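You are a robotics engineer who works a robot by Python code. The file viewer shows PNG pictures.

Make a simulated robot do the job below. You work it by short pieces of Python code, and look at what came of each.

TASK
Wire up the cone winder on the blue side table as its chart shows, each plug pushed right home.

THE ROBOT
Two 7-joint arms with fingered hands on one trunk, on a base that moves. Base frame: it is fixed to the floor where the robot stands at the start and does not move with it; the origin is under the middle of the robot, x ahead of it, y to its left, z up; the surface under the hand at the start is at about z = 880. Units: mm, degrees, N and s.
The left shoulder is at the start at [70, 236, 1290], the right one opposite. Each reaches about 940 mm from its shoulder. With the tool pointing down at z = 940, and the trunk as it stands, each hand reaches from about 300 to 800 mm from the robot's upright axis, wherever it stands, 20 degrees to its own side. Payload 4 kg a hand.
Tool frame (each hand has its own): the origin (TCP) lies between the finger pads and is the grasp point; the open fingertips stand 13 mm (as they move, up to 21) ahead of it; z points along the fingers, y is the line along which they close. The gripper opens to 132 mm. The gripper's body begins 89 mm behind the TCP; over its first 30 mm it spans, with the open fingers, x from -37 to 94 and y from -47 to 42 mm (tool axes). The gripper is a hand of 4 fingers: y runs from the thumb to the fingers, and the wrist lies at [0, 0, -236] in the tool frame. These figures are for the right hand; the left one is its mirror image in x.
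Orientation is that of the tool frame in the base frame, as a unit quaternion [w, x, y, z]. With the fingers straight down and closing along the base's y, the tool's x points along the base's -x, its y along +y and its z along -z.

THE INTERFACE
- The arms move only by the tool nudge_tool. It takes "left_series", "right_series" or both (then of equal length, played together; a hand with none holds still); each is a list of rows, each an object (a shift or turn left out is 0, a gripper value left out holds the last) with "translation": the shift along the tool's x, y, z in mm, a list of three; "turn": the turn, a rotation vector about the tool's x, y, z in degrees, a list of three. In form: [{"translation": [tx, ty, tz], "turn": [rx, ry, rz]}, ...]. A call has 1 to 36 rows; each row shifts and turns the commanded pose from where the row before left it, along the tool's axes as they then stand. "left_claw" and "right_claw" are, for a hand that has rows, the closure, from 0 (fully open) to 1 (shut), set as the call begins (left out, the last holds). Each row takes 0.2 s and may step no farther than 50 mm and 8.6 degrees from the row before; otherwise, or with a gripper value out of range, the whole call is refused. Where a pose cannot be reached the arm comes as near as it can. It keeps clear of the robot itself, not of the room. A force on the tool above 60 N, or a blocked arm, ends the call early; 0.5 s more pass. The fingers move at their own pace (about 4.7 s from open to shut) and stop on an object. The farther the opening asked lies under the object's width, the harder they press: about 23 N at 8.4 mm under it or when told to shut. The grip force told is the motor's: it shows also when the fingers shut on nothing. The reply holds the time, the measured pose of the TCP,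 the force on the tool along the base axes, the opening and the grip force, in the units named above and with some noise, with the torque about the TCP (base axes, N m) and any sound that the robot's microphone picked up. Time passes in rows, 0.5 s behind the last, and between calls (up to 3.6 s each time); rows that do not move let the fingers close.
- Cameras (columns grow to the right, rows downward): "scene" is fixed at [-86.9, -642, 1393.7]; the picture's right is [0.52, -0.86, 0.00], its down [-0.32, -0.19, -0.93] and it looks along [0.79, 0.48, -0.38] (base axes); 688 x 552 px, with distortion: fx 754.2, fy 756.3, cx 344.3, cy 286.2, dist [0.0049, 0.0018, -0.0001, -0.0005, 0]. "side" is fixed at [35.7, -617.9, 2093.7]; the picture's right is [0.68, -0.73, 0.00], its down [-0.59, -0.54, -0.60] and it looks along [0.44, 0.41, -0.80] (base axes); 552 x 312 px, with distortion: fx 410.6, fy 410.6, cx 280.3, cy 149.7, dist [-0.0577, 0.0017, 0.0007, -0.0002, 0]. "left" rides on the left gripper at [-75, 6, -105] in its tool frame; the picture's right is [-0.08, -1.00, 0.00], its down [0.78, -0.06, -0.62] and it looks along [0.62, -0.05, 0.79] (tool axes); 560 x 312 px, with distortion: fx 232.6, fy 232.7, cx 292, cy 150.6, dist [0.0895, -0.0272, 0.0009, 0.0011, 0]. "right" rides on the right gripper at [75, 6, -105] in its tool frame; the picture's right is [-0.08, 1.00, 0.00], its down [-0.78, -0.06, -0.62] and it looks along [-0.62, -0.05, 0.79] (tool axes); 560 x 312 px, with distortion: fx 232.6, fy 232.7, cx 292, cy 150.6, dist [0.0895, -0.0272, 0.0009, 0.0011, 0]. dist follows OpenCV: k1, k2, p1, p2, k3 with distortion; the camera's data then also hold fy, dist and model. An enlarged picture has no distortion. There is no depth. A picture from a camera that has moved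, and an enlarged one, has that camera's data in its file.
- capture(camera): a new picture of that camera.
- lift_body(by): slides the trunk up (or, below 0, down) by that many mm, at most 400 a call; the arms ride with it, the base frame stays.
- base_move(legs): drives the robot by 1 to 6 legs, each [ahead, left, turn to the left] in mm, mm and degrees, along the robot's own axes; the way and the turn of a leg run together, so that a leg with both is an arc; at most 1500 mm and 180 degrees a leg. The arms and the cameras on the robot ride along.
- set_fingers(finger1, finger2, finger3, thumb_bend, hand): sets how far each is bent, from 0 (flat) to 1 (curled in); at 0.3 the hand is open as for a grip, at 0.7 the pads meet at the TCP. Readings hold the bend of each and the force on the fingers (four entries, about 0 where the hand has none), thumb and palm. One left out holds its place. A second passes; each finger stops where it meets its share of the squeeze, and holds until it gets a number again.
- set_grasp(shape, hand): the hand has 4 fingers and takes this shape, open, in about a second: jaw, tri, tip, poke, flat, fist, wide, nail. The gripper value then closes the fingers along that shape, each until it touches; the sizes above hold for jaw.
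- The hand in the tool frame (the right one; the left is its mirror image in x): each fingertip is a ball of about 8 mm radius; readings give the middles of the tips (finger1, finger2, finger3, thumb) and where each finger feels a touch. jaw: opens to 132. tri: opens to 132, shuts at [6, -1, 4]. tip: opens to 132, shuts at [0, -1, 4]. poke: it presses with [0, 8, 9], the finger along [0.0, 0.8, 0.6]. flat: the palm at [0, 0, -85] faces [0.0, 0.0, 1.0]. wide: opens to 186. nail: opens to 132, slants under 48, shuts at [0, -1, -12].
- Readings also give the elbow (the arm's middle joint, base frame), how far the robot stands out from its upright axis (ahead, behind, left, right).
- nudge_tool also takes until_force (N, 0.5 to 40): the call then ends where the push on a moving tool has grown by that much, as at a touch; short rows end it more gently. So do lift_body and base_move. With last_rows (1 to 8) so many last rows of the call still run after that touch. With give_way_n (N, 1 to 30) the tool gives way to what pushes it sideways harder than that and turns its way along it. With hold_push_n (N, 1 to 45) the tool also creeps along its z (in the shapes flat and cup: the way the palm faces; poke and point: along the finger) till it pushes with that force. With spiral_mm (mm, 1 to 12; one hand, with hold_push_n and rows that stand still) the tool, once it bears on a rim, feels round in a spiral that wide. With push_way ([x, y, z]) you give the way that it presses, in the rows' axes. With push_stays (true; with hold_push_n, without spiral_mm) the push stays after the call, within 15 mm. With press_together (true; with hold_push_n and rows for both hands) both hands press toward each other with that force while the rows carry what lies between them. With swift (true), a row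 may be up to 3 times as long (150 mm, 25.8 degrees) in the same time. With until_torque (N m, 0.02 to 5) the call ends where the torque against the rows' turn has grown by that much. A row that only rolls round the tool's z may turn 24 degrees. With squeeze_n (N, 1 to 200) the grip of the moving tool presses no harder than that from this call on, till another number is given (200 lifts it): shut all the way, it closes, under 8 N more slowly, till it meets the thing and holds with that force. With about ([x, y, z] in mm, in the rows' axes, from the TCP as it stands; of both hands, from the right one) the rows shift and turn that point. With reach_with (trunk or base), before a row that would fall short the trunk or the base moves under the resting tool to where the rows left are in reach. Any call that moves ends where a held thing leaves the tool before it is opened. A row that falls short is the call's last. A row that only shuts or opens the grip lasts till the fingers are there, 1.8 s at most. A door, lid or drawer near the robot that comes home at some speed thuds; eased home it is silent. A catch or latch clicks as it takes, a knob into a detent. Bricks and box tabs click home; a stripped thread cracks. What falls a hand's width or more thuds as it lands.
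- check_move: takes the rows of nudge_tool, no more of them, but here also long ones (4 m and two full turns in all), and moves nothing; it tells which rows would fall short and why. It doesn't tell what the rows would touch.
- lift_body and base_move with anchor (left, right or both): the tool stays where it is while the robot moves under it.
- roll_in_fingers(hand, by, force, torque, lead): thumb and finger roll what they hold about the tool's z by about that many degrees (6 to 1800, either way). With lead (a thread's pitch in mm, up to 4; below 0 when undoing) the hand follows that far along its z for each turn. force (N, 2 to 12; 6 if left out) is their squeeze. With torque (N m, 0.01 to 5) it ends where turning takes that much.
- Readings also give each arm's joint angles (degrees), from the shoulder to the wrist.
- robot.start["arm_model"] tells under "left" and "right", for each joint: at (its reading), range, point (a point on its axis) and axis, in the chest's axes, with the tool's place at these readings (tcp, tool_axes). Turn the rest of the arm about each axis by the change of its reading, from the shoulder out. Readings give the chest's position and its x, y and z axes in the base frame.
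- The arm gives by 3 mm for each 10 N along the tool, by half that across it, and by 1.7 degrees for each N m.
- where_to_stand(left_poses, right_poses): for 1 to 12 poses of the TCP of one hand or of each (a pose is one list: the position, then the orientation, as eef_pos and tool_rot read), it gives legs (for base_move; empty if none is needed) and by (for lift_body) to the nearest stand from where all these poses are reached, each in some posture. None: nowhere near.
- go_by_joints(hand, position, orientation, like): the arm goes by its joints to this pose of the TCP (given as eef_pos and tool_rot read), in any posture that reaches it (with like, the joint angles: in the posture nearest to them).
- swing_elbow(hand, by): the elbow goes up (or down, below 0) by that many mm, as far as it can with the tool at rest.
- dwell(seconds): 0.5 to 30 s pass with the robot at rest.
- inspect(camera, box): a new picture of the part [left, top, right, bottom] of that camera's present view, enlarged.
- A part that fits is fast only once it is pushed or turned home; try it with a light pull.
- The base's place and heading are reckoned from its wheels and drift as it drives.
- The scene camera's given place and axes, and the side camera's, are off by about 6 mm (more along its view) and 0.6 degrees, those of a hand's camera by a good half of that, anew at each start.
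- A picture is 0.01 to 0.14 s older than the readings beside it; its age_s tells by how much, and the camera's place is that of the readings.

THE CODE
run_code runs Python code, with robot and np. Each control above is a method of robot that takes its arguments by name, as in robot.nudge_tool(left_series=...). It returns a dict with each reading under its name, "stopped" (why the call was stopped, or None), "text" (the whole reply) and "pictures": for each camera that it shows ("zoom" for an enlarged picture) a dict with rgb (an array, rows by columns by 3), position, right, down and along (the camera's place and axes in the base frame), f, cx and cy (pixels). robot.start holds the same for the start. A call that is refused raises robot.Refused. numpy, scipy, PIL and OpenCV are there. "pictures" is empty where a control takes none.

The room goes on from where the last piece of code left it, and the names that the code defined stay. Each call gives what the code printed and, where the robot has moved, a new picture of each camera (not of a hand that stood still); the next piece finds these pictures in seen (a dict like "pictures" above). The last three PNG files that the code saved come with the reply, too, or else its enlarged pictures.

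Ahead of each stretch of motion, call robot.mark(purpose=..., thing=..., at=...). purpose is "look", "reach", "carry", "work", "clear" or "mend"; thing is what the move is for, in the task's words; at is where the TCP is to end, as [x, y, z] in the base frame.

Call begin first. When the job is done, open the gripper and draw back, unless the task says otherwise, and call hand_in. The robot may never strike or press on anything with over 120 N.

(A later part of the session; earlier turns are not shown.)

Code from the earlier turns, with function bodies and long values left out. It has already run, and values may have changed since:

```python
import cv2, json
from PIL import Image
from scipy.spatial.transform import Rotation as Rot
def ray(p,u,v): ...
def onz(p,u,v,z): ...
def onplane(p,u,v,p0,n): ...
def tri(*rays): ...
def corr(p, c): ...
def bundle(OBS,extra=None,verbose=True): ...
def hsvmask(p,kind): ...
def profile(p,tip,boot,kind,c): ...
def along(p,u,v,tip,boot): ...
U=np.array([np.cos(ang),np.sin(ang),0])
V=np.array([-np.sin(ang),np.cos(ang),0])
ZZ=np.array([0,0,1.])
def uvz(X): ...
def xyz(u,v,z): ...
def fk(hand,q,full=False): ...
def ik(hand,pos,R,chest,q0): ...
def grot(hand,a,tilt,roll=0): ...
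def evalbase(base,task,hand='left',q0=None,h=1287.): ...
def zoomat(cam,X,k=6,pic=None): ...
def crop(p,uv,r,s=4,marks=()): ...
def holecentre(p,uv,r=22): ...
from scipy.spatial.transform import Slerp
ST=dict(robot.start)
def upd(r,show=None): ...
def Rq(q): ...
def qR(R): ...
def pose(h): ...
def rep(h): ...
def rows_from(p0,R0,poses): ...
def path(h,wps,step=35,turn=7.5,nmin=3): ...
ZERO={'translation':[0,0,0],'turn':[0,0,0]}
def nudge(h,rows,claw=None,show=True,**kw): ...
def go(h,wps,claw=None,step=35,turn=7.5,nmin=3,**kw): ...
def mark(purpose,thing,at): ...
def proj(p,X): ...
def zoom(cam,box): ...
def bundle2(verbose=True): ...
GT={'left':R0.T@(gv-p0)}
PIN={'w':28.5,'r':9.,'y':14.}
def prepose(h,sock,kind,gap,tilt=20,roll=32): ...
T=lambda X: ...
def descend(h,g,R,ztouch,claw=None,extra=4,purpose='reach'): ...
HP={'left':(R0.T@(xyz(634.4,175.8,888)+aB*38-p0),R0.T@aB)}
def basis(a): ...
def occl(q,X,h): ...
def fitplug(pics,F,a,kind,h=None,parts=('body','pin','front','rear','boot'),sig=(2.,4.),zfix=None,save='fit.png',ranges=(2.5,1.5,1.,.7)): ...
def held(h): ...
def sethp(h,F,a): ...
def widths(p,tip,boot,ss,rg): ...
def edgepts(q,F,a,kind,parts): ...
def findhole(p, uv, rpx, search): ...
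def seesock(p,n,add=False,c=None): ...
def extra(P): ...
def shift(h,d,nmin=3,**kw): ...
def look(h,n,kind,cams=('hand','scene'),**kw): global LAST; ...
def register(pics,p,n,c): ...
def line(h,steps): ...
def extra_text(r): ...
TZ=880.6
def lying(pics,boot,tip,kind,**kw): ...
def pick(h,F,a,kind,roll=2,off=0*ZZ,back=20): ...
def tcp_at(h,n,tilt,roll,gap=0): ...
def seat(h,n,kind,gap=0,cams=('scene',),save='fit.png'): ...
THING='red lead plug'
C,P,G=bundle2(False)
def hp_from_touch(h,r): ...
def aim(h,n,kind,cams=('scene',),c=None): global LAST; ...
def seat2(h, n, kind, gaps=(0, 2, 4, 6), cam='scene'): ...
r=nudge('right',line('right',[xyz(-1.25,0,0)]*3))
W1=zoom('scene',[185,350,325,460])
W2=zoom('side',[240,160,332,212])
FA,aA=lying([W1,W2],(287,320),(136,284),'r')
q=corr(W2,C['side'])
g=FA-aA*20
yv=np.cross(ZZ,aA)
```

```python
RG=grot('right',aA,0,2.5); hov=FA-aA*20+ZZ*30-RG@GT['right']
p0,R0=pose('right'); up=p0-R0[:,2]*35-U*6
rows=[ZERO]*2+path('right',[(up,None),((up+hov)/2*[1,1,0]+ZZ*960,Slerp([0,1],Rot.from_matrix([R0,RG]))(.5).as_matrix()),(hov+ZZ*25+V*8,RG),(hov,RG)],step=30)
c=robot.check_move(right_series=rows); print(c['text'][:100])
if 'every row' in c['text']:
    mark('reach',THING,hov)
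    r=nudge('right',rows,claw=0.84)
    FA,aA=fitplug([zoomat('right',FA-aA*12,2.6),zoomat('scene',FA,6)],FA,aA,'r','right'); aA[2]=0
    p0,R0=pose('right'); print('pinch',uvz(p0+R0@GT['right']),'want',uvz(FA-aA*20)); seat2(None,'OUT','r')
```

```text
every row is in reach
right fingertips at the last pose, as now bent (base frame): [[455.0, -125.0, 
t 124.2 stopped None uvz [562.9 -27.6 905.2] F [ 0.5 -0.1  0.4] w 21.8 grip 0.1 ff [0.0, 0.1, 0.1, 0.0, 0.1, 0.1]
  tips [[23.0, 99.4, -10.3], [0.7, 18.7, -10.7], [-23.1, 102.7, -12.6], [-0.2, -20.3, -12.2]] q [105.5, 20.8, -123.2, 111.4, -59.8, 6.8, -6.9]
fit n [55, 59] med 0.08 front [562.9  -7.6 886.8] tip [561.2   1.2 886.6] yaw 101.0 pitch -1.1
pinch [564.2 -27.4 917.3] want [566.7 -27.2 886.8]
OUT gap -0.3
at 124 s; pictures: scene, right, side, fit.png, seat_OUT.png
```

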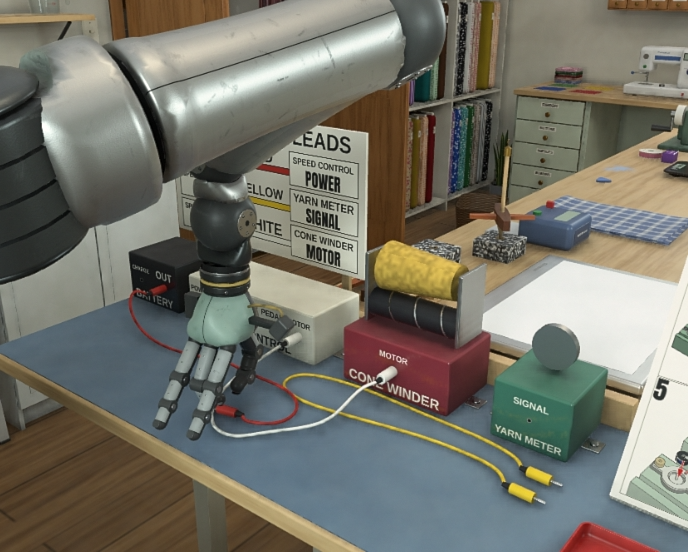

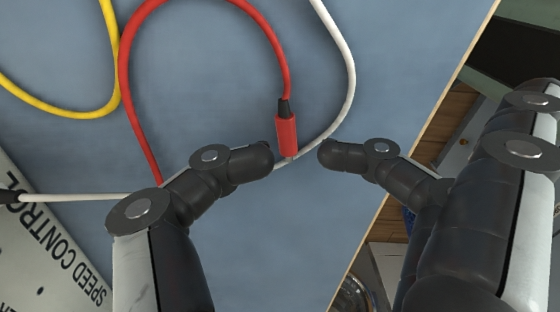

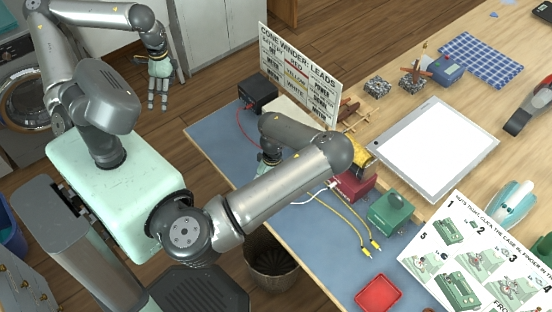

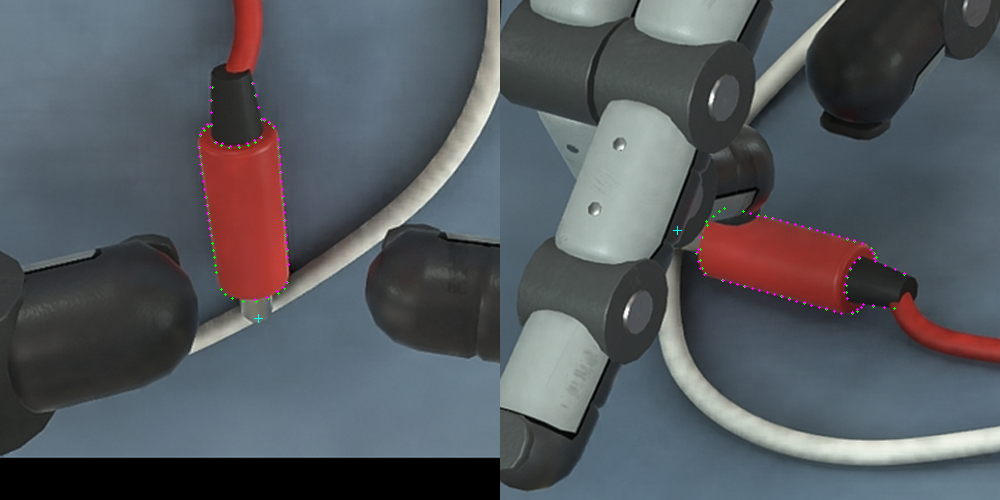

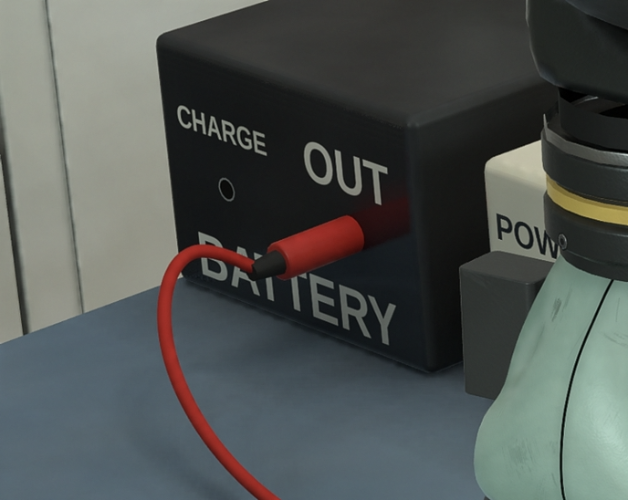

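```python
pick('right',FA,aA,'r',roll=2.5)
HP['right']=(np.array([-20,-1.5,-8.]),np.array([-1,0,0.]))
pp,RR=prepose('right','POWER','r',8,0,33)
mark('carry',THING,pp)
r=shift('right',ZZ*24,step=8); print(r.get('right_touch'))
if not ST['stopped'] and ST['right_finger forces'][1]>2:
    hp_from_touch('right',r); F,a=look('right','POWER','r',save='a.png')
    pp,RR=prepose('right','POWER','r',9,0,33); p0,R0=pose('right'); sl=Slerp([0,1],Rot.from_matrix([R0,RR]))
    rows=path('right',[(xyz(570,-10,940),sl(.05).as_matrix()),(xyz(610,80,955),sl(.45).as_matrix()),(xyz(668,190,935),sl(.92).as_matrix()),(pp,RR)],step=25)
    c=robot.check_move(right_series=rows+[{'translation':(RR.T@U*26).tolist()}]); print(c['text'][:100])
    if 'every row' in c['text'] and abs(HP['right'][1][0])>.997:
        r=nudge('right',rows,claw=1.0,squeeze_n=23); print(r.get('right_touch')); extra_text(r)
        if not ST['stopped']:
            r=upd(robot.set_fingers(finger1=0,finger3=0,hand='right'),'right')
            F,a=aim('right','POWER','r')
```

```text
t 127.6 stopped stopped in row 14 (right hand): the force on the tool changed by as much as was asked; the commanded pose now lies on the row's line, as far along as the tool got uvz [564.9 -25.5 877.2] F [0.2 0.4 0.7] w 21.7 grip 0.1 ff [0.0, 0.0, 0.0, 0.0, 0.3, 0.0]
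  tips [[23.0, 99.4, -10.3], [0.7, 18.7, -10.7], [-23.1, 102.7, -12.6], [0.6, -20.5, -13.8]] q [102.1, 19.9, -124.4, 109.3, -58.3, 3.4, -7.4]
pinch [566.1 -25.4 889.4] want [566.7 -27.2 886.8] None
t 130.2 stopped None uvz [563.9 -26.2 877. ] F [-2.4  0.   3.2] w 7.5 grip 5.2 ff [2.3, 3.3, 1.5, 0.0, 3.4, 0.0]
  tips [[22.7, 91.9, -4.6], [-0.3, 10.8, -11.3], [-23.4, 93.1, -4.5], [0.4, -14.8, -13.1]] q [102.0, 19.8, -124.4, 108.8, -58.4, 4.3, -7.9]
[[23.0, 91.8, 3.0], [0.2, 3.8, -9.6], [-23.6, 90.3, 2.4], [-0.5, -7.5, -10.9]]
t 131.4 stopped None uvz [563.2 -26.  900.5] F [0.3 0.  0.2] w 6.6 grip 4.7 ff [0.1, 3.7, 0.0, 0.0, 3.9, 0.0]
  tips [[22.1, 85.9, 0.2], [0.4, 9.5, -10.4], [-22.8, 90.4, -2.4], [-0.5, -14.5, -11.1]] q [104.5, 20.7, -122.8, 111.0, -60.1, 5.5, -6.6]
[None, [0.1, 4.0, -10.0], None, [-0.6, -6.8, -10.5]]
fit n [43, 35] med 0.1 front [561.9  -6.6 909.5] tip [559.7   2.1 909.5] yaw 104.0 pitch 0.1
in hand [-19.2  -2.   -9.1] [-0.998, 0.055, -0.002]
every row is in reach
right fingertips at the last pose, as now bent (base frame): [[737.0, 203.0, 9
t 135.3 stopped None uvz [697.  218.5 913.2] F [ 0.5 -0.1 -0.2] w 4.1 grip 22.8 ff [0.0, 19.3, 0.1, 0.0, 18.3, 0.1]
  tips [[22.4, 78.3, 4.1], [-0.9, 8.5, -11.4], [-23.6, 77.5, 4.3], [0.4, -13.0, -13.1]] q [82.1, 9.4, -96.9, 69.4, -48.8, 8.5, 71.5]
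[None, [0.2, 4.8, -10.8], None, [-1.0, -6.3, -10.3]]
[]
t 136.1 stopped None uvz [697.  218.5 913.4] F [0.7 0.1 0.1] w 101.5 grip 18.4 ff [0.1, 19.3, 0.0, 0.1, 18.3, 0.1]
  tips [[22.4, 100.5, -11.1], [-0.9, 8.5, -11.4], [-22.4, 99.9, -10.4], [0.4, -13.0, -13.1]] q [82.1, 9.4, -96.9, 69.6, -48.7, 8.4, 71.5]
cam shift [-1.5 -0.5 -2.3]
fit n [40, 44] med 0.1 front [715.7 212.8 920.9] tip [724.7 212.7 920.8] yaw -0.7 pitch -0.9
in hand [-18.7   0.4  -9.5] [-0.999, 0.039, 0.003]
socket - tip [ 9.1 -0.4 -0.4]
at 136 s; pictures: scene, right, side, a.png, b.png, fit.png
```

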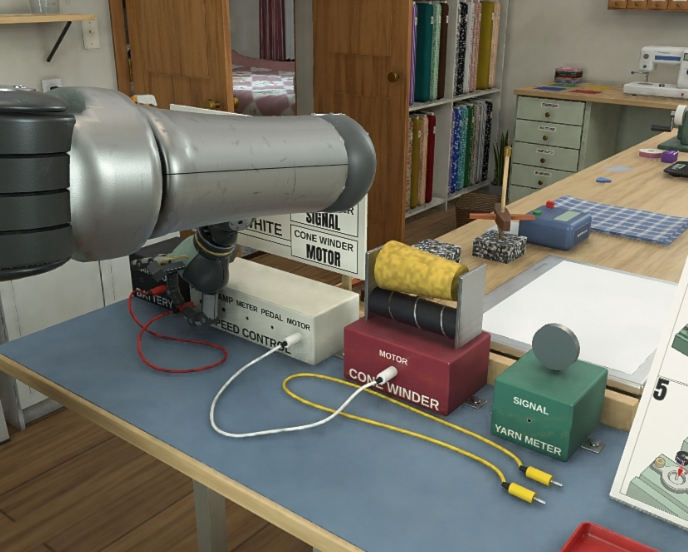

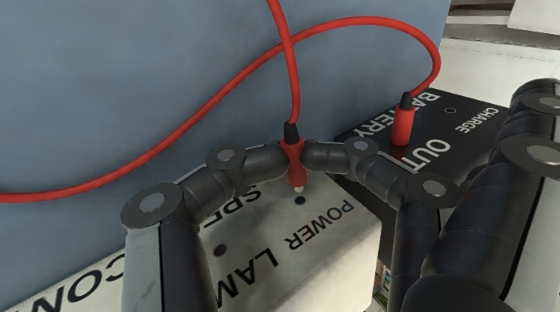

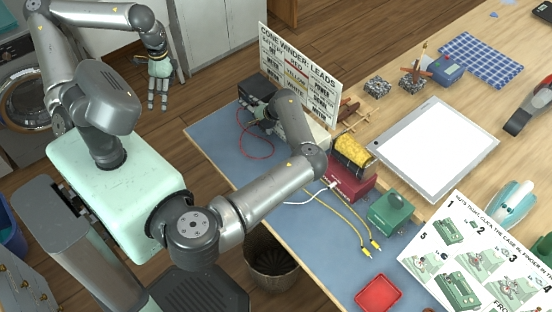

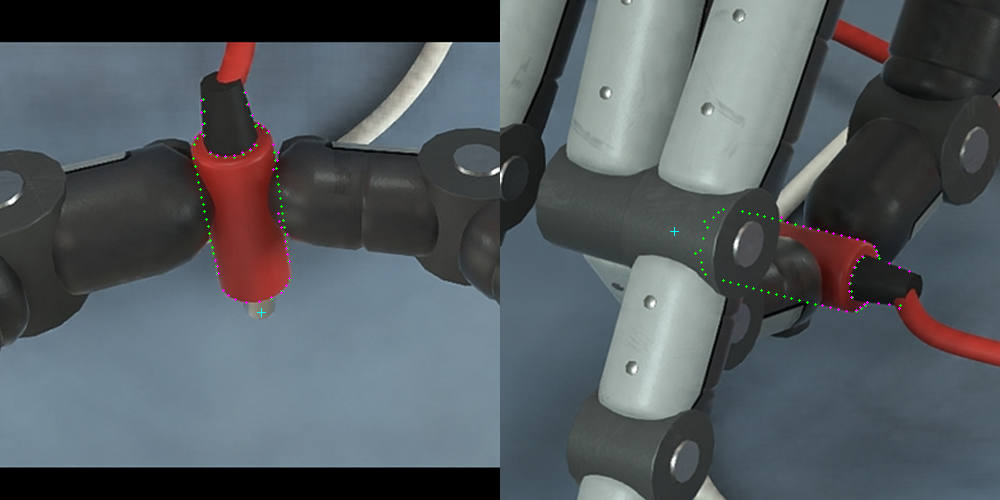

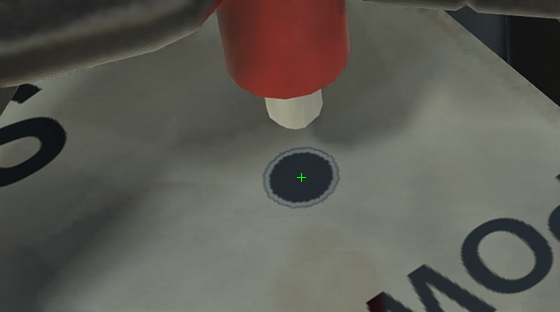

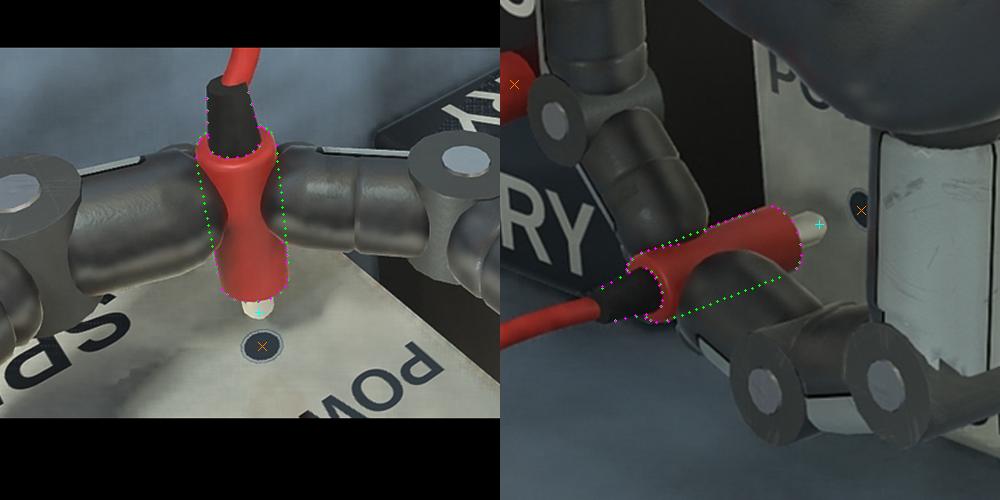

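```python
mark('work',THING,pose('right')[0]+xyz(18.5,-.3,-.3))
r=nudge('right',line('right',[xyz(2,-.2,-.3),U*2.5,U*2]+[U*1.]*7),until_force=6); extra_text(r); print(ST['right_moment'],r.get('right_touch'))
g=seat2('right','POWER','r')
if g<7.6:
    r=nudge('right',line('right',[U*1.1]*int(round((g+3.8)/1.1))),until_force=17); extra_text(r); print(ST['right_moment'],r.get('right_touch'))
    g=seat2('right','POWER','r')
```

```text
t 138.3 stopped None uvz [710.3 218.5 914.4] F [-4.1 -1.7  0.3] w 103.5 grip 19.4 ff [0.1, 18.8, 0.1, 0.1, 19.9, 0.0]
  tips [[22.8, 103.7, -13.0], [-0.9, 8.5, -11.4], [-23.2, 103.3, -12.3], [0.4, -13.0, -13.1]] q [82.4, 8.0, -97.2, 65.5, -49.0, 10.7, 69.8]
[]
[0.01, 0.02, -0.06] [None, [0.2, 3.8, -9.2], None, [-0.2, -7.1, -9.9]]
POWER gap 5.5
t 140.4 stopped None uvz [715.9 219.2 914. ] F [-9.4 -2.4 -0.1] w 103.5 grip 20.6 ff [0.0, 18.8, 0.0, 0.0, 22.0, 0.0]
  tips [[22.8, 103.7, -13.0], [-0.9, 8.5, -11.4], [-23.2, 103.3, -12.3], [0.4, -13.0, -13.1]] q [82.5, 7.1, -97.5, 63.1, -49.1, 11.9, 68.9]
['heard: snap']
[0.01, -0.05, -0.11] [None, [0.0, 3.9, -9.5], None, [-0.6, -7.0, -10.8]]
POWER gap 0.3
at 140 s; pictures: scene, right, side, seat_POWER.png
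```

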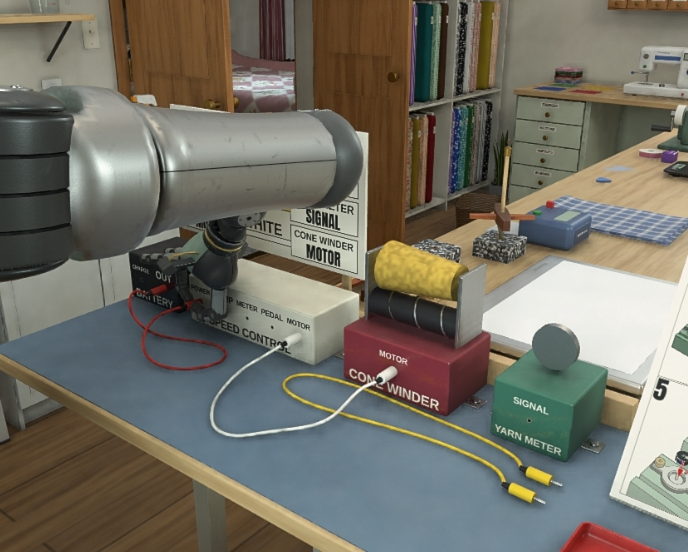

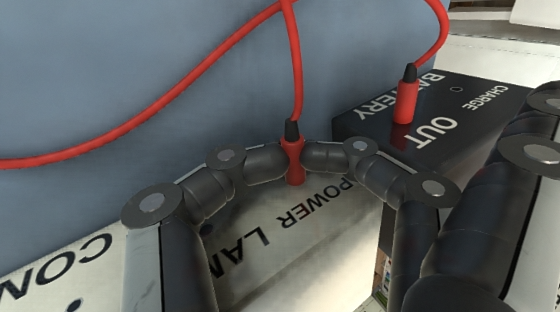

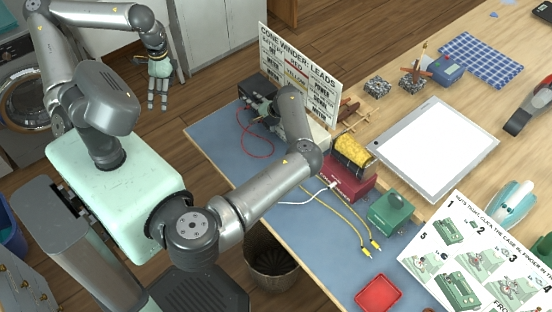

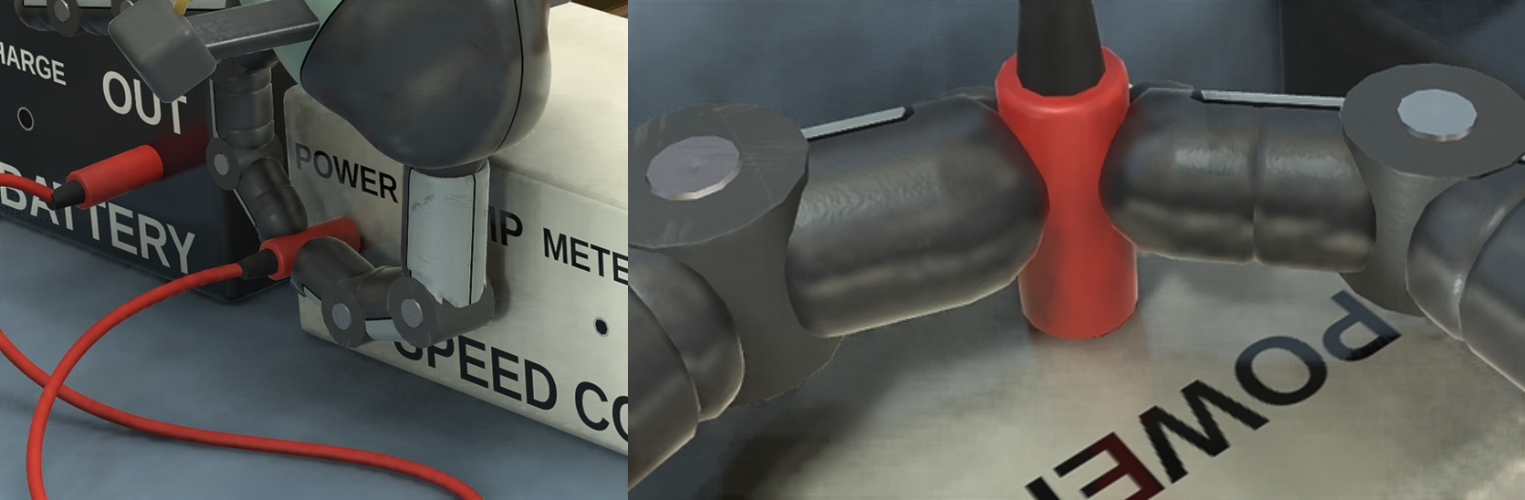

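```python
r=nudge('right',line('right',[xyz(1.2,-.3,0),0*U]+[-U*1.55]*4)); extra_text(r); g=seat2(None,'POWER','r')
W1=zoom('scene',[470,420,584,512]); W2=zoom('side',[335,210,427,262])
FA,aA=fitplug([W1,W2],P['yA_boot']+(P['yA_tip']-P['yA_boot'])*38/52,P['yA_tip']-P['yA_boot'],'y',save='a.png'); aA[2]=0
FB,aB=fitplug([W1,W2],P['yB_boot']+(P['yB_tip']-P['yB_boot'])*38/52,P['yB_tip']-P['yB_boot'],'y',save='b.png'); aB[2]=0
evalbase([110,0,0],[('rake',xyz(607,-388,900),grot('right',-V,0)),('rake2',xyz(565,-388,900),grot('right',-V,0)),('yA',xyz(615,-388,878),grot('right',-V,0,2.5)),tcp_at('right','METER',0,33),tcp_at('right','SIGNAL',0,33)],'right',ST['right_joint angles'])
```

```text
t 141.9 stopped None uvz [715.8 219.  913.5] F [-1.7 -0.   0.1] w 103.4 grip 18.8 ff [0.0, 19.0, 0.0, 0.0, 19.3, 0.1]
  tips [[22.8, 103.7, -13.0], [-0.9, 8.5, -11.4], [-23.2, 103.3, -12.3], [0.7, -12.1, -12.8]] q [82.4, 7.6, -97.2, 64.1, -49.1, 11.2, 69.1]
[]
POWER gap -0.9
fit n [59, 59] med 0.06 front [ 645.1 -405.8  886.6] tip [ 644.4 -419.7  886.6] yaw -92.8 pitch -0.2
fit n [60, 59] med 0.04 front [ 684.7 -407.5  886.5] tip [ 684.2 -421.5  886.4] yaw -92.2 pitch -0.3
[110, 0, 0]
  rake [  95.7   74.2 -111.   102.3  -74.7   -1.6  124.6] 0.0 elbow [ 303.2 -560.3 1289.6]
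  rake2 [  90.2   80.6 -104.4  110.7  -76.8   -4.8  126.6] 0.0 elbow [ 266.7 -571.7 1280.9]
  yA [  86.9   74.7 -104.2  101.5  -71.3   -5.4  123.1] 0.0 elbow [ 300.7 -560.9 1274.3]
  METER [ 80.1  23.3 -94.1  77.2 -51.5   9.5  61.2] 0.0 elbow [ 506.3 -342.9 1229.9]
  SIGNAL [  89.3   61.9 -110.8   64.9  -62.2   40.9   15.1] 0.0 elbow [ 369.5 -526.6 1275.2]
 right tcp [ 620.4 -403.7 1138.9]
   OUT 116   POW 136   SM 185   WM 157   SIG 166
at 142 s; pictures: scene, side, seat_POWER.png, a.png, b.png
```

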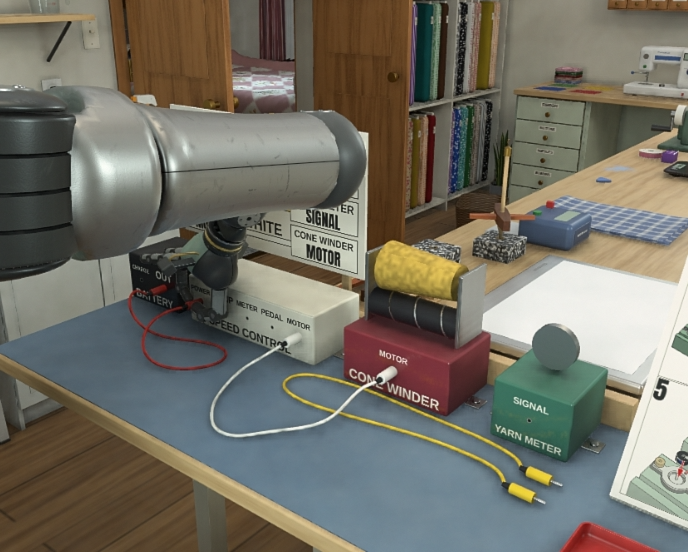

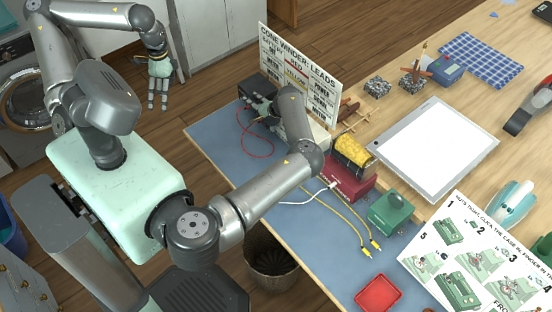

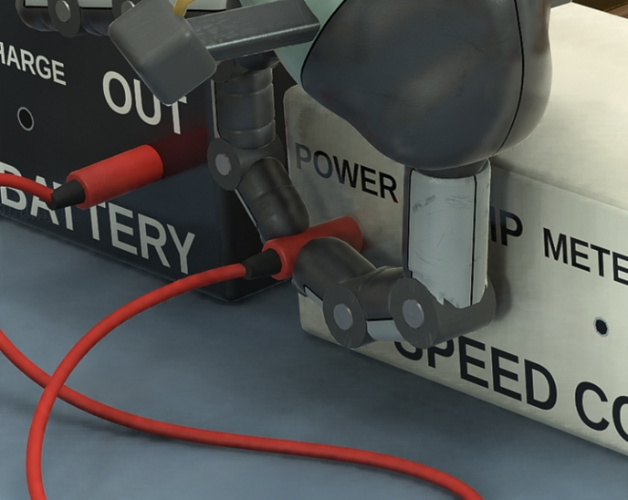

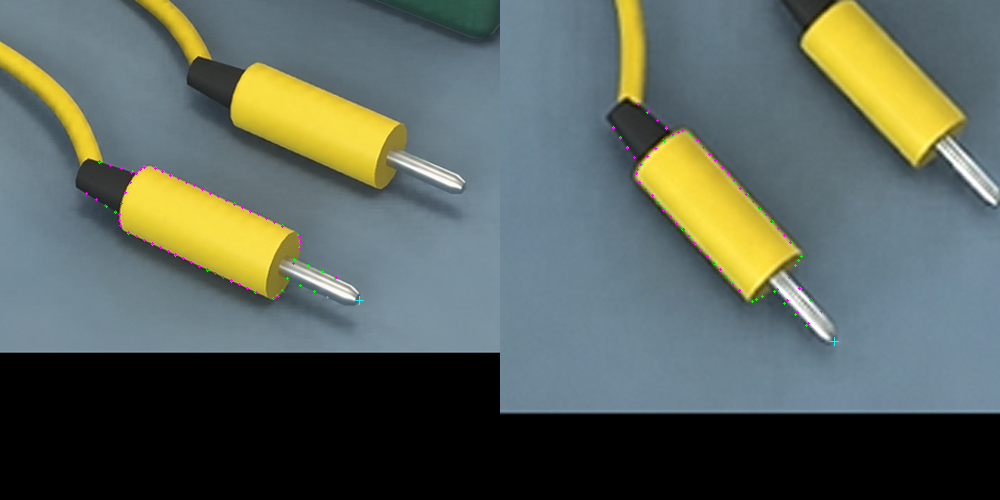

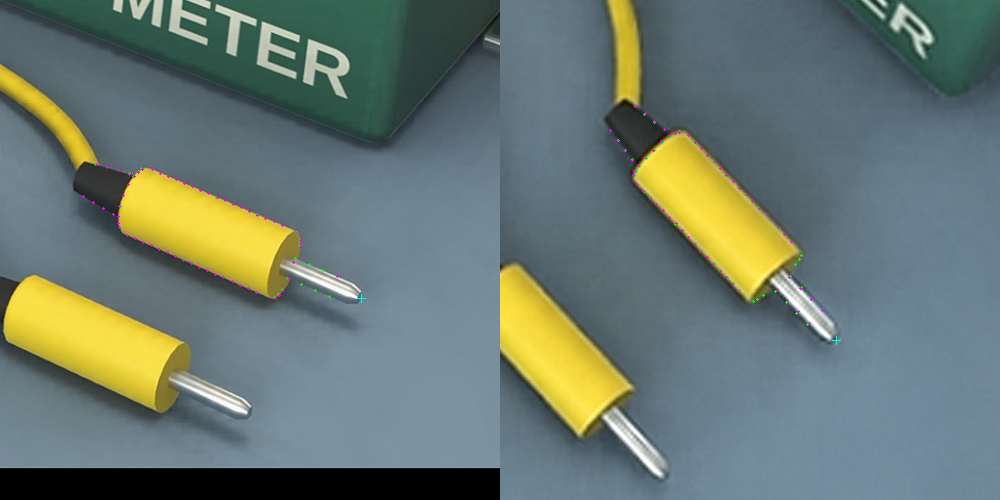

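```python
r=nudge('right',line('right',[-U*1.1]*2)); g=seat2(None,'POWER','r')
THING='yellow lead plug'
RG=grot('right',-V,0,0); hov=xyz(611,-387,930)
p0,R0=pose('right'); up=p0-R0[:,2]*38-U*6; sl=Slerp([0,1],Rot.from_matrix([R0,RG]))
rows=[ZERO]*2+path('right',[(up,None),(xyz(650,100,1000),sl(.2).as_matrix()),(xyz(608,-320,985),sl(.92).as_matrix()),(hov,RG)],step=36)
c=robot.check_move(right_series=rows); print(c['text'][:100])
if 'every row' in c['text'] and g<.6:
    mark('reach',THING,hov)
    r=nudge('right',rows,claw=0.3)
    K2=zoomat('right',xyz(660,-390,895),2.5); K3=zoomat('scene',xyz(660,-390,900),5); seat2(None,'POWER','r')
    p0,R0=pose('right'); print([uvz(p0+R0@np.array(t)) for t in ST['right_fingertips']])
    for p in(K2,K3):
        q=corr(p,C[p['cam']]); im=p['rgb'].copy()
        for X in(FA-aA*38,FA+aA*14,FB-aB*38,FB+aB*14,p0+R0@np.array(ST['right_fingertips'][1])): cv2.drawMarker(im,tuple(int(t) for t in proj(q,X)),(0,255,0),cv2.MARKER_CROSS,9,1)
        Image.fromarray(im).save(p['cam']+'_m.png')
```

```text
t 142.3 stopped None uvz [715.6 218.6 914. ] F [ 3.4 -0.8 -1.1] w 103.4 grip 18.9 ff [0.0, 18.5, 0.0, 0.1, 19.2, 0.0]
  tips [[22.8, 103.7, -13.0], [-0.9, 8.5, -11.4], [-23.2, 103.3, -12.3], [0.7, -12.1, -12.8]] q [82.4, 7.8, -97.1, 64.5, -49.2, 11.0, 69.2]
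POWER gap -0.7
every row is in reach
right fingertips at the last pose, as now bent (base frame): [[664.0, -448.0, 
t 149.7 stopped None uvz [ 610.1 -387.1  933.3] F [0.9 0.4 0.3] w 94.5 grip 0.0 ff [0.1, 0.0, 0.1, 0.1, 0.0, 0.0]
  tips [[22.7, 102.9, -11.7], [0.5, 54.3, 4.7], [-23.9, 101.3, -10.6], [0.8, -56.1, 4.3]] q [110.7, 73.7, -123.0, 104.9, -75.8, 2.1, 126.7]
POWER gap -0.5
[array([ 712.9, -363.9,  945.1]), array([ 664.4, -386.4,  928.7]), array([ 711.5, -410.5,  944.1]), array([ 554. , -386.6,  928.9])]
at 150 s; pictures: scene, right, side, seat_POWER.png, right_m.png, scene_m.png
```

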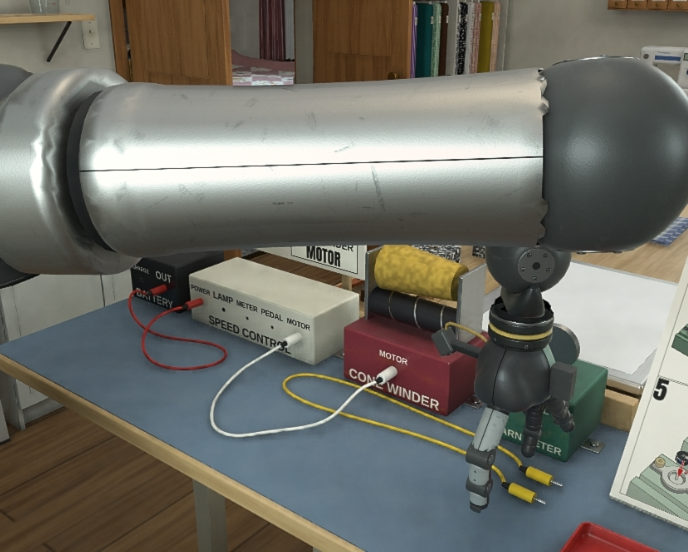

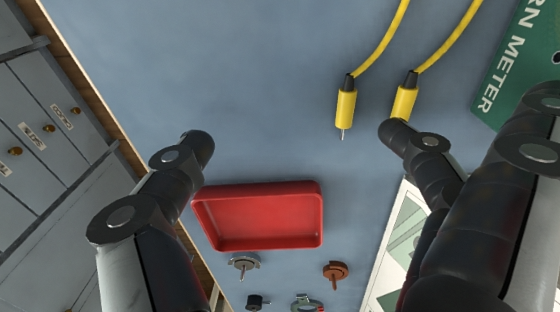

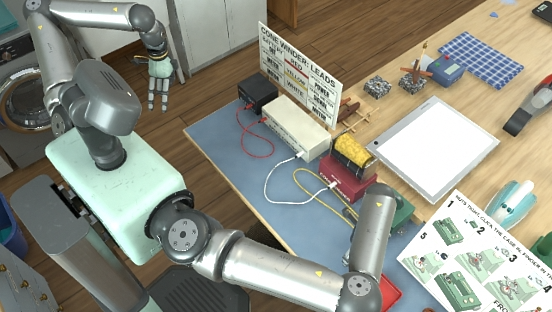

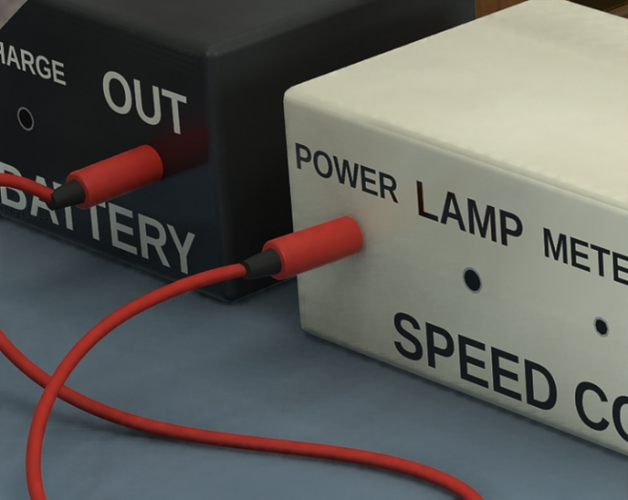

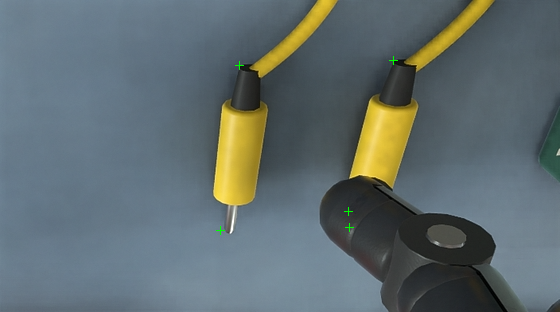

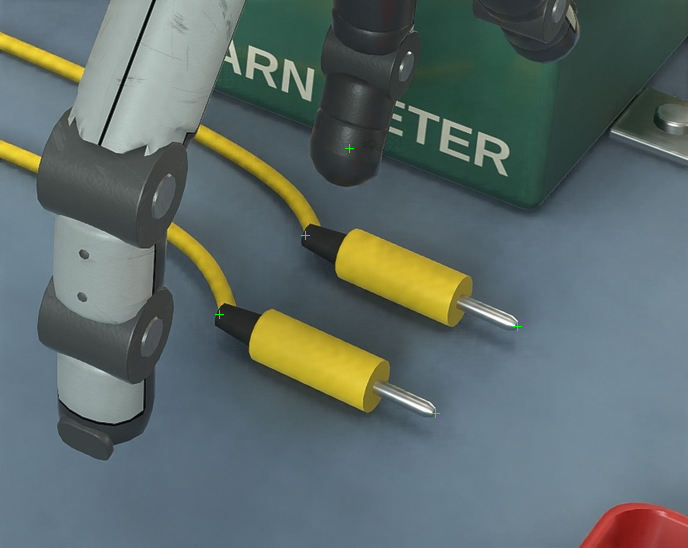

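```python
p0,R0=pose('right')
mark('work',THING,xyz(575,-389,897))
r=go('right',[(xyz(612.5,-389.5,908),None),(xyz(612,-389.5,897),None),(xyz(575,-389.5,897),None)],step=5,until_force=4)
if not ST['stopped']:
    mark('reach',THING,xyz(612,-386,917))
    r=go('right',[(xyz(585,-389,908),None),(xyz(610,-386,918),None)],step=10,claw=0.84)
W1=zoom('scene',[450,430,564,522]); W2=zoom('right',[200,60,420,190])
```

```text
t 153.7 stopped None uvz [ 573.7 -388.6  895.1] F [0.  0.7 0. ] w 94.9 grip 0.1 ff [0.0, 0.0, 0.0, 0.0, 0.1, 0.0]
  tips [[22.7, 102.9, -11.7], [0.5, 54.3, 4.7], [-23.9, 101.3, -10.6], [0.8, -56.1, 4.3]] q [105.8, 78.3, -123.3, 109.9, -72.0, -3.1, 127.0]
t 155.7 stopped None uvz [ 610.6 -387.3  918.9] F [0.5 0.1 0.3] w 26.5 grip 0.0 ff [0.1, 0.1, 0.0, 0.1, 0.0, 0.0]
  tips [[22.7, 102.9, -11.7], [0.1, 18.5, -10.4], [-23.9, 101.3, -10.6], [0.1, -22.8, -11.8]] q [108.0, 73.3, -122.8, 104.1, -73.5, 1.1, 126.4]
at 156 s; pictures: scene, right, side, 275_zoom.png, 276_zoom.png
```

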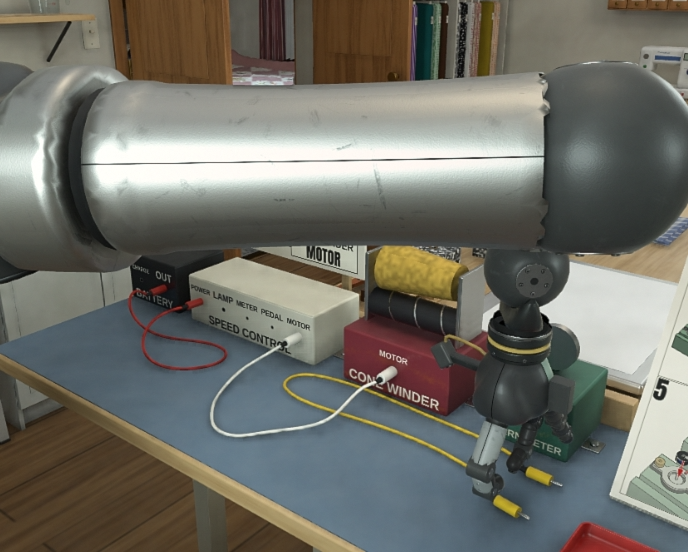

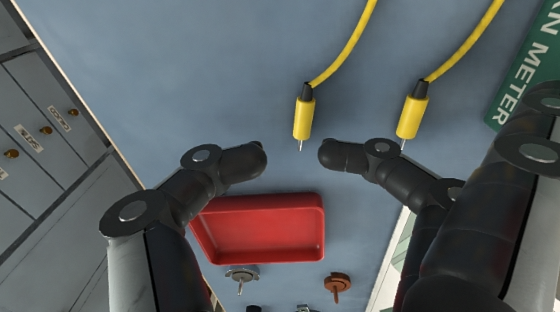

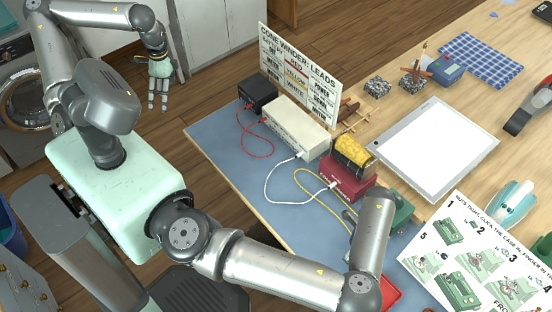

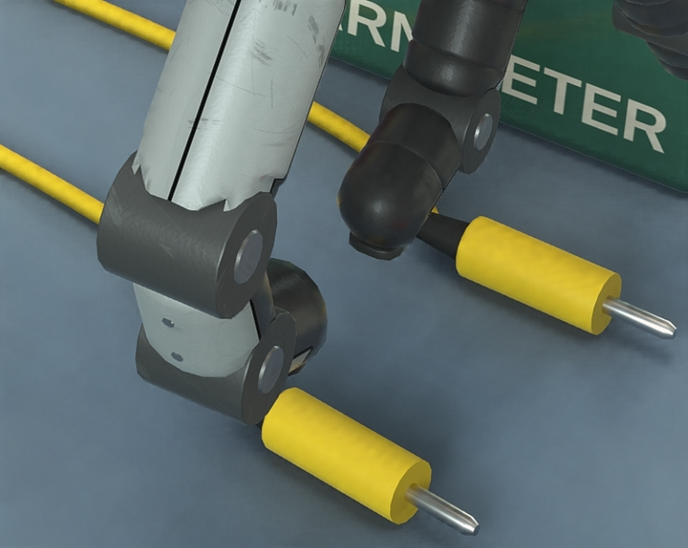

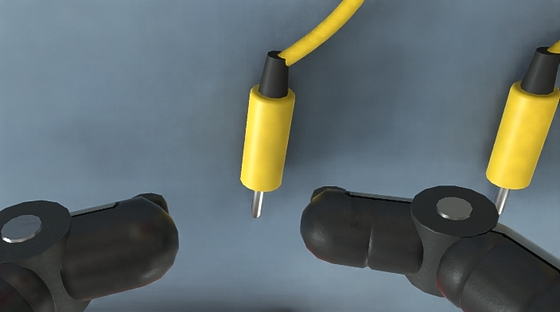

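```python
FA,aA=lying([W2],(277,58),(256,215),'y',save=None)
FS,aS=fitplug([W1],FA,aA,'y','right',zfix=886.6,save=None)
F2,a2=fitplug([W2,W1],FA,aA,'y','right')
RG=grot('right',aA,0,2.5); t=FS-aS*20-RG@GT['right']
print('spare tips',[uvz(t+RG@np.array([s*23,102.5,-12])) for s in(1,-1)])
```

```text
fit n [65] med 0.02 front [ 614.4 -403.2  888.1] tip [ 612.  -417.   888.2] yaw -99.5 pitch 0.3
fit n [56] med 0.02 front [ 613.  -403.1  886.6] tip [ 610.6 -416.9  886.6] yaw -99.6 pitch -0.0
fit n [50, 56] med 0.08 front [ 614.7 -402.3  885.1] tip [ 612.3 -416.1  885.1] yaw -99.9 pitch 0.0
spare tips [array([ 721.8, -377.9,  890.9]), array([ 714.2, -423.2,  890.9])]
at 156 s; pictures: fit.png
```

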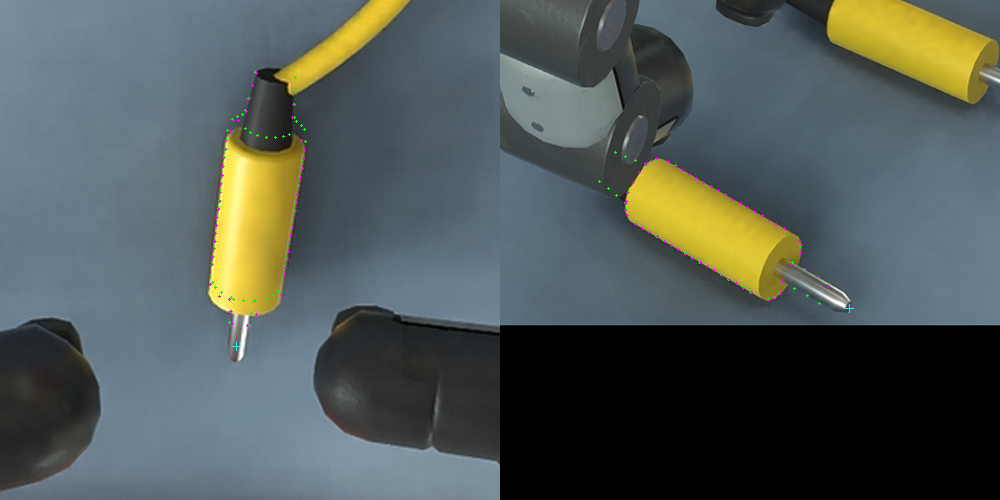

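```python
ay=xyz(np.cos(np.radians(-98)),np.sin(np.radians(-98)),0)
pick('right',FA-aA*20+ay*20,ay,'y',roll=2.5,off=-U*3.2)
HP['right']=(np.array([-20,-1.5,-8.]),np.array([-1,0,0.]))
pp,RR=prepose('right','METER','y',8,0,33)
mark('carry',THING,pp)
r=shift('right',ZZ*24-U*3,step=8); print(r.get('right_touch'))
hp_from_touch('right',r); F,a=look('right','METER','y',cams=('hand',),save='a.png')
```

```text
t 159.5 stopped None uvz [ 616.5 -383.7  877.1] F [0.1 0.3 2.1] w 22.0 grip 0.0 ff [0.1, 0.0, 0.0, 0.0, 1.6, 0.0]
  tips [[22.5, 102.3, -11.0], [0.1, 18.5, -10.4], [-23.8, 100.1, -10.5], [-0.1, -19.7, -13.2]] q [100.5, 72.7, -121.2, 103.1, -66.8, -3.3, 134.2]
pinch [ 615.3 -383.5  889.3] want [ 617.7 -383.4  888.1] [None, None, None, [-0.7, -20.2, -3.7]]
t 161.9 stopped None uvz [ 619.6 -382.4  877.8] F [ 1.4 -0.9  5.3] w 7.0 grip 4.8 ff [2.6, 3.7, 3.0, 0.1, 3.7, 0.0]
  tips [[23.4, 90.1, -3.0], [0.2, 10.1, -10.9], [-23.8, 89.8, -3.3], [-0.1, -15.4, -13.7]] q [100.6, 73.1, -121.1, 103.6, -66.4, -4.2, 134.2]
[[23.0, 89.6, 3.8], [0.1, 3.9, -9.8], [-23.0, 88.9, 3.7], [0.6, -6.5, -11.1]]
t 163.4 stopped None uvz [ 614.9 -383.3  899.6] F [-0.7 -1.1 -0.4] w 7.0 grip 5.0 ff [0.1, 3.7, 0.1, 0.0, 3.9, 0.0]
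  tips [[22.8, 82.7, 1.6], [0.2, 10.1, -10.9], [-23.1, 82.1, 0.8], [-0.1, -15.4, -13.7]] q [102.8, 73.8, -119.5, 104.9, -70.9, -2.8, 135.0]
[None, [-0.5, 4.6, -9.5], None, [-1.0, -6.9, -11.4]]
fit n [43] med 0.06 front [ 610.9 -402.1  908. ] tip [ 608.7 -416.   908.1] yaw -99.0 pitch 0.4
in hand [-19.2  -1.   -8.4] [-1.0, -0.015, -0.005]
at 163 s; pictures: scene, right, side, a.png
```

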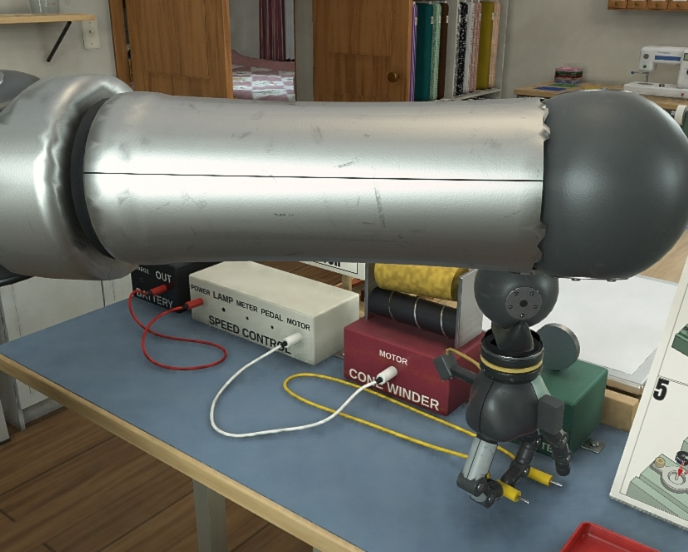

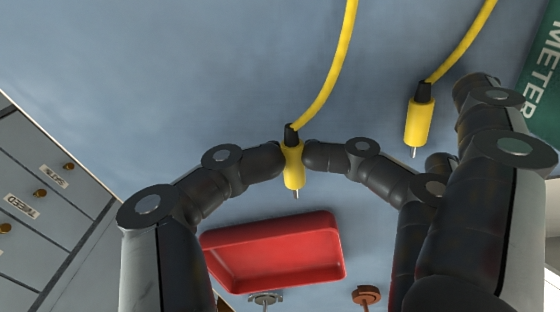

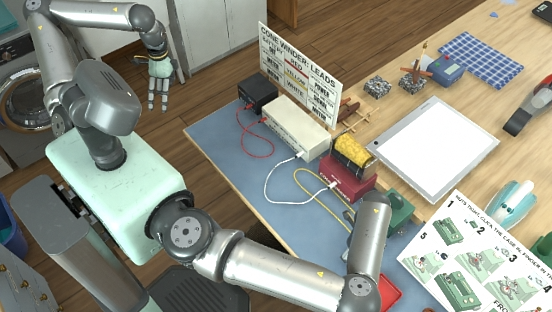

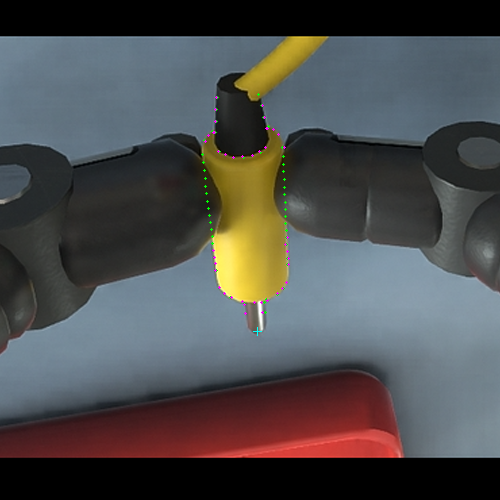

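```python
pp,RR=prepose('right','METER','y',8,0,33); p0,R0=pose('right'); sl=Slerp([0,1],Rot.from_matrix([R0,RR]))
rows=path('right',[(xyz(602,-372,955),sl(.1).as_matrix()),(xyz(598,-250,1000),sl(.55).as_matrix()),(xyz(622,-50,995),sl(.9).as_matrix()),(xyz(668,98,945),RR),(pp,RR)],step=28)
c=robot.check_move(right_series=rows+[{'translation':(RR.T@U*26).tolist()}]); print(c['text'][:100])
if 'every row' in c['text']:
    mark('carry',THING,pp)
    r=nudge('right',rows,claw=1.0,squeeze_n=23); print(r.get('right_touch')); extra_text(r)
    if not ST['stopped']:
        r=upd(robot.set_fingers(finger1=0,finger3=0,hand='right'),'right')
        F,a=aim('right','METER','y')
```

```text
every row is in reach
right fingertips at the last pose, as now bent (base frame): [[712.0, 96.0, 96
t 169.3 stopped None uvz [694.1 113.4 917. ] F [ 0.4 -0.1  0.8] w 3.8 grip 23.2 ff [0.0, 19.6, 0.0, 0.0, 18.8, 0.1]
  tips [[23.2, 77.5, 3.6], [-0.3, 8.8, -10.9], [-22.7, 76.8, 3.3], [-0.7, -13.2, -12.4]] q [91.6, 24.2, -111.7, 86.5, -37.5, 13.3, 73.2]
[None, [0.2, 4.2, -9.8], None, [0.3, -7.3, -10.4]]
[]
t 170.3 stopped None uvz [694.1 113.4 917. ] F [ 0.4 -0.1  0.6] w 103.7 grip 18.8 ff [0.0, 19.4, 0.0, 0.0, 18.5, 0.0]
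  tips [[23.0, 102.6, -13.0], [-0.3, 8.8, -10.9], [-23.1, 101.0, -10.5], [-0.7, -13.2, -12.4]] q [91.6, 24.2, -111.7, 86.5, -37.5, 13.3, 73.2]
cam shift [-1.  -0.5 -1.7]
fit n [44, 47] med 0.07 front [713.2 107.8 923.6] tip [727.2 107.9 923.7] yaw 0.4 pitch 0.4
in hand [-19.   -1.4  -8.7] [-1.0, -0.006, -0.005]
socket - tip [ 6.4  0.7 -3.4]
at 170 s; pictures: scene, right, side, b.png, fit.png
```

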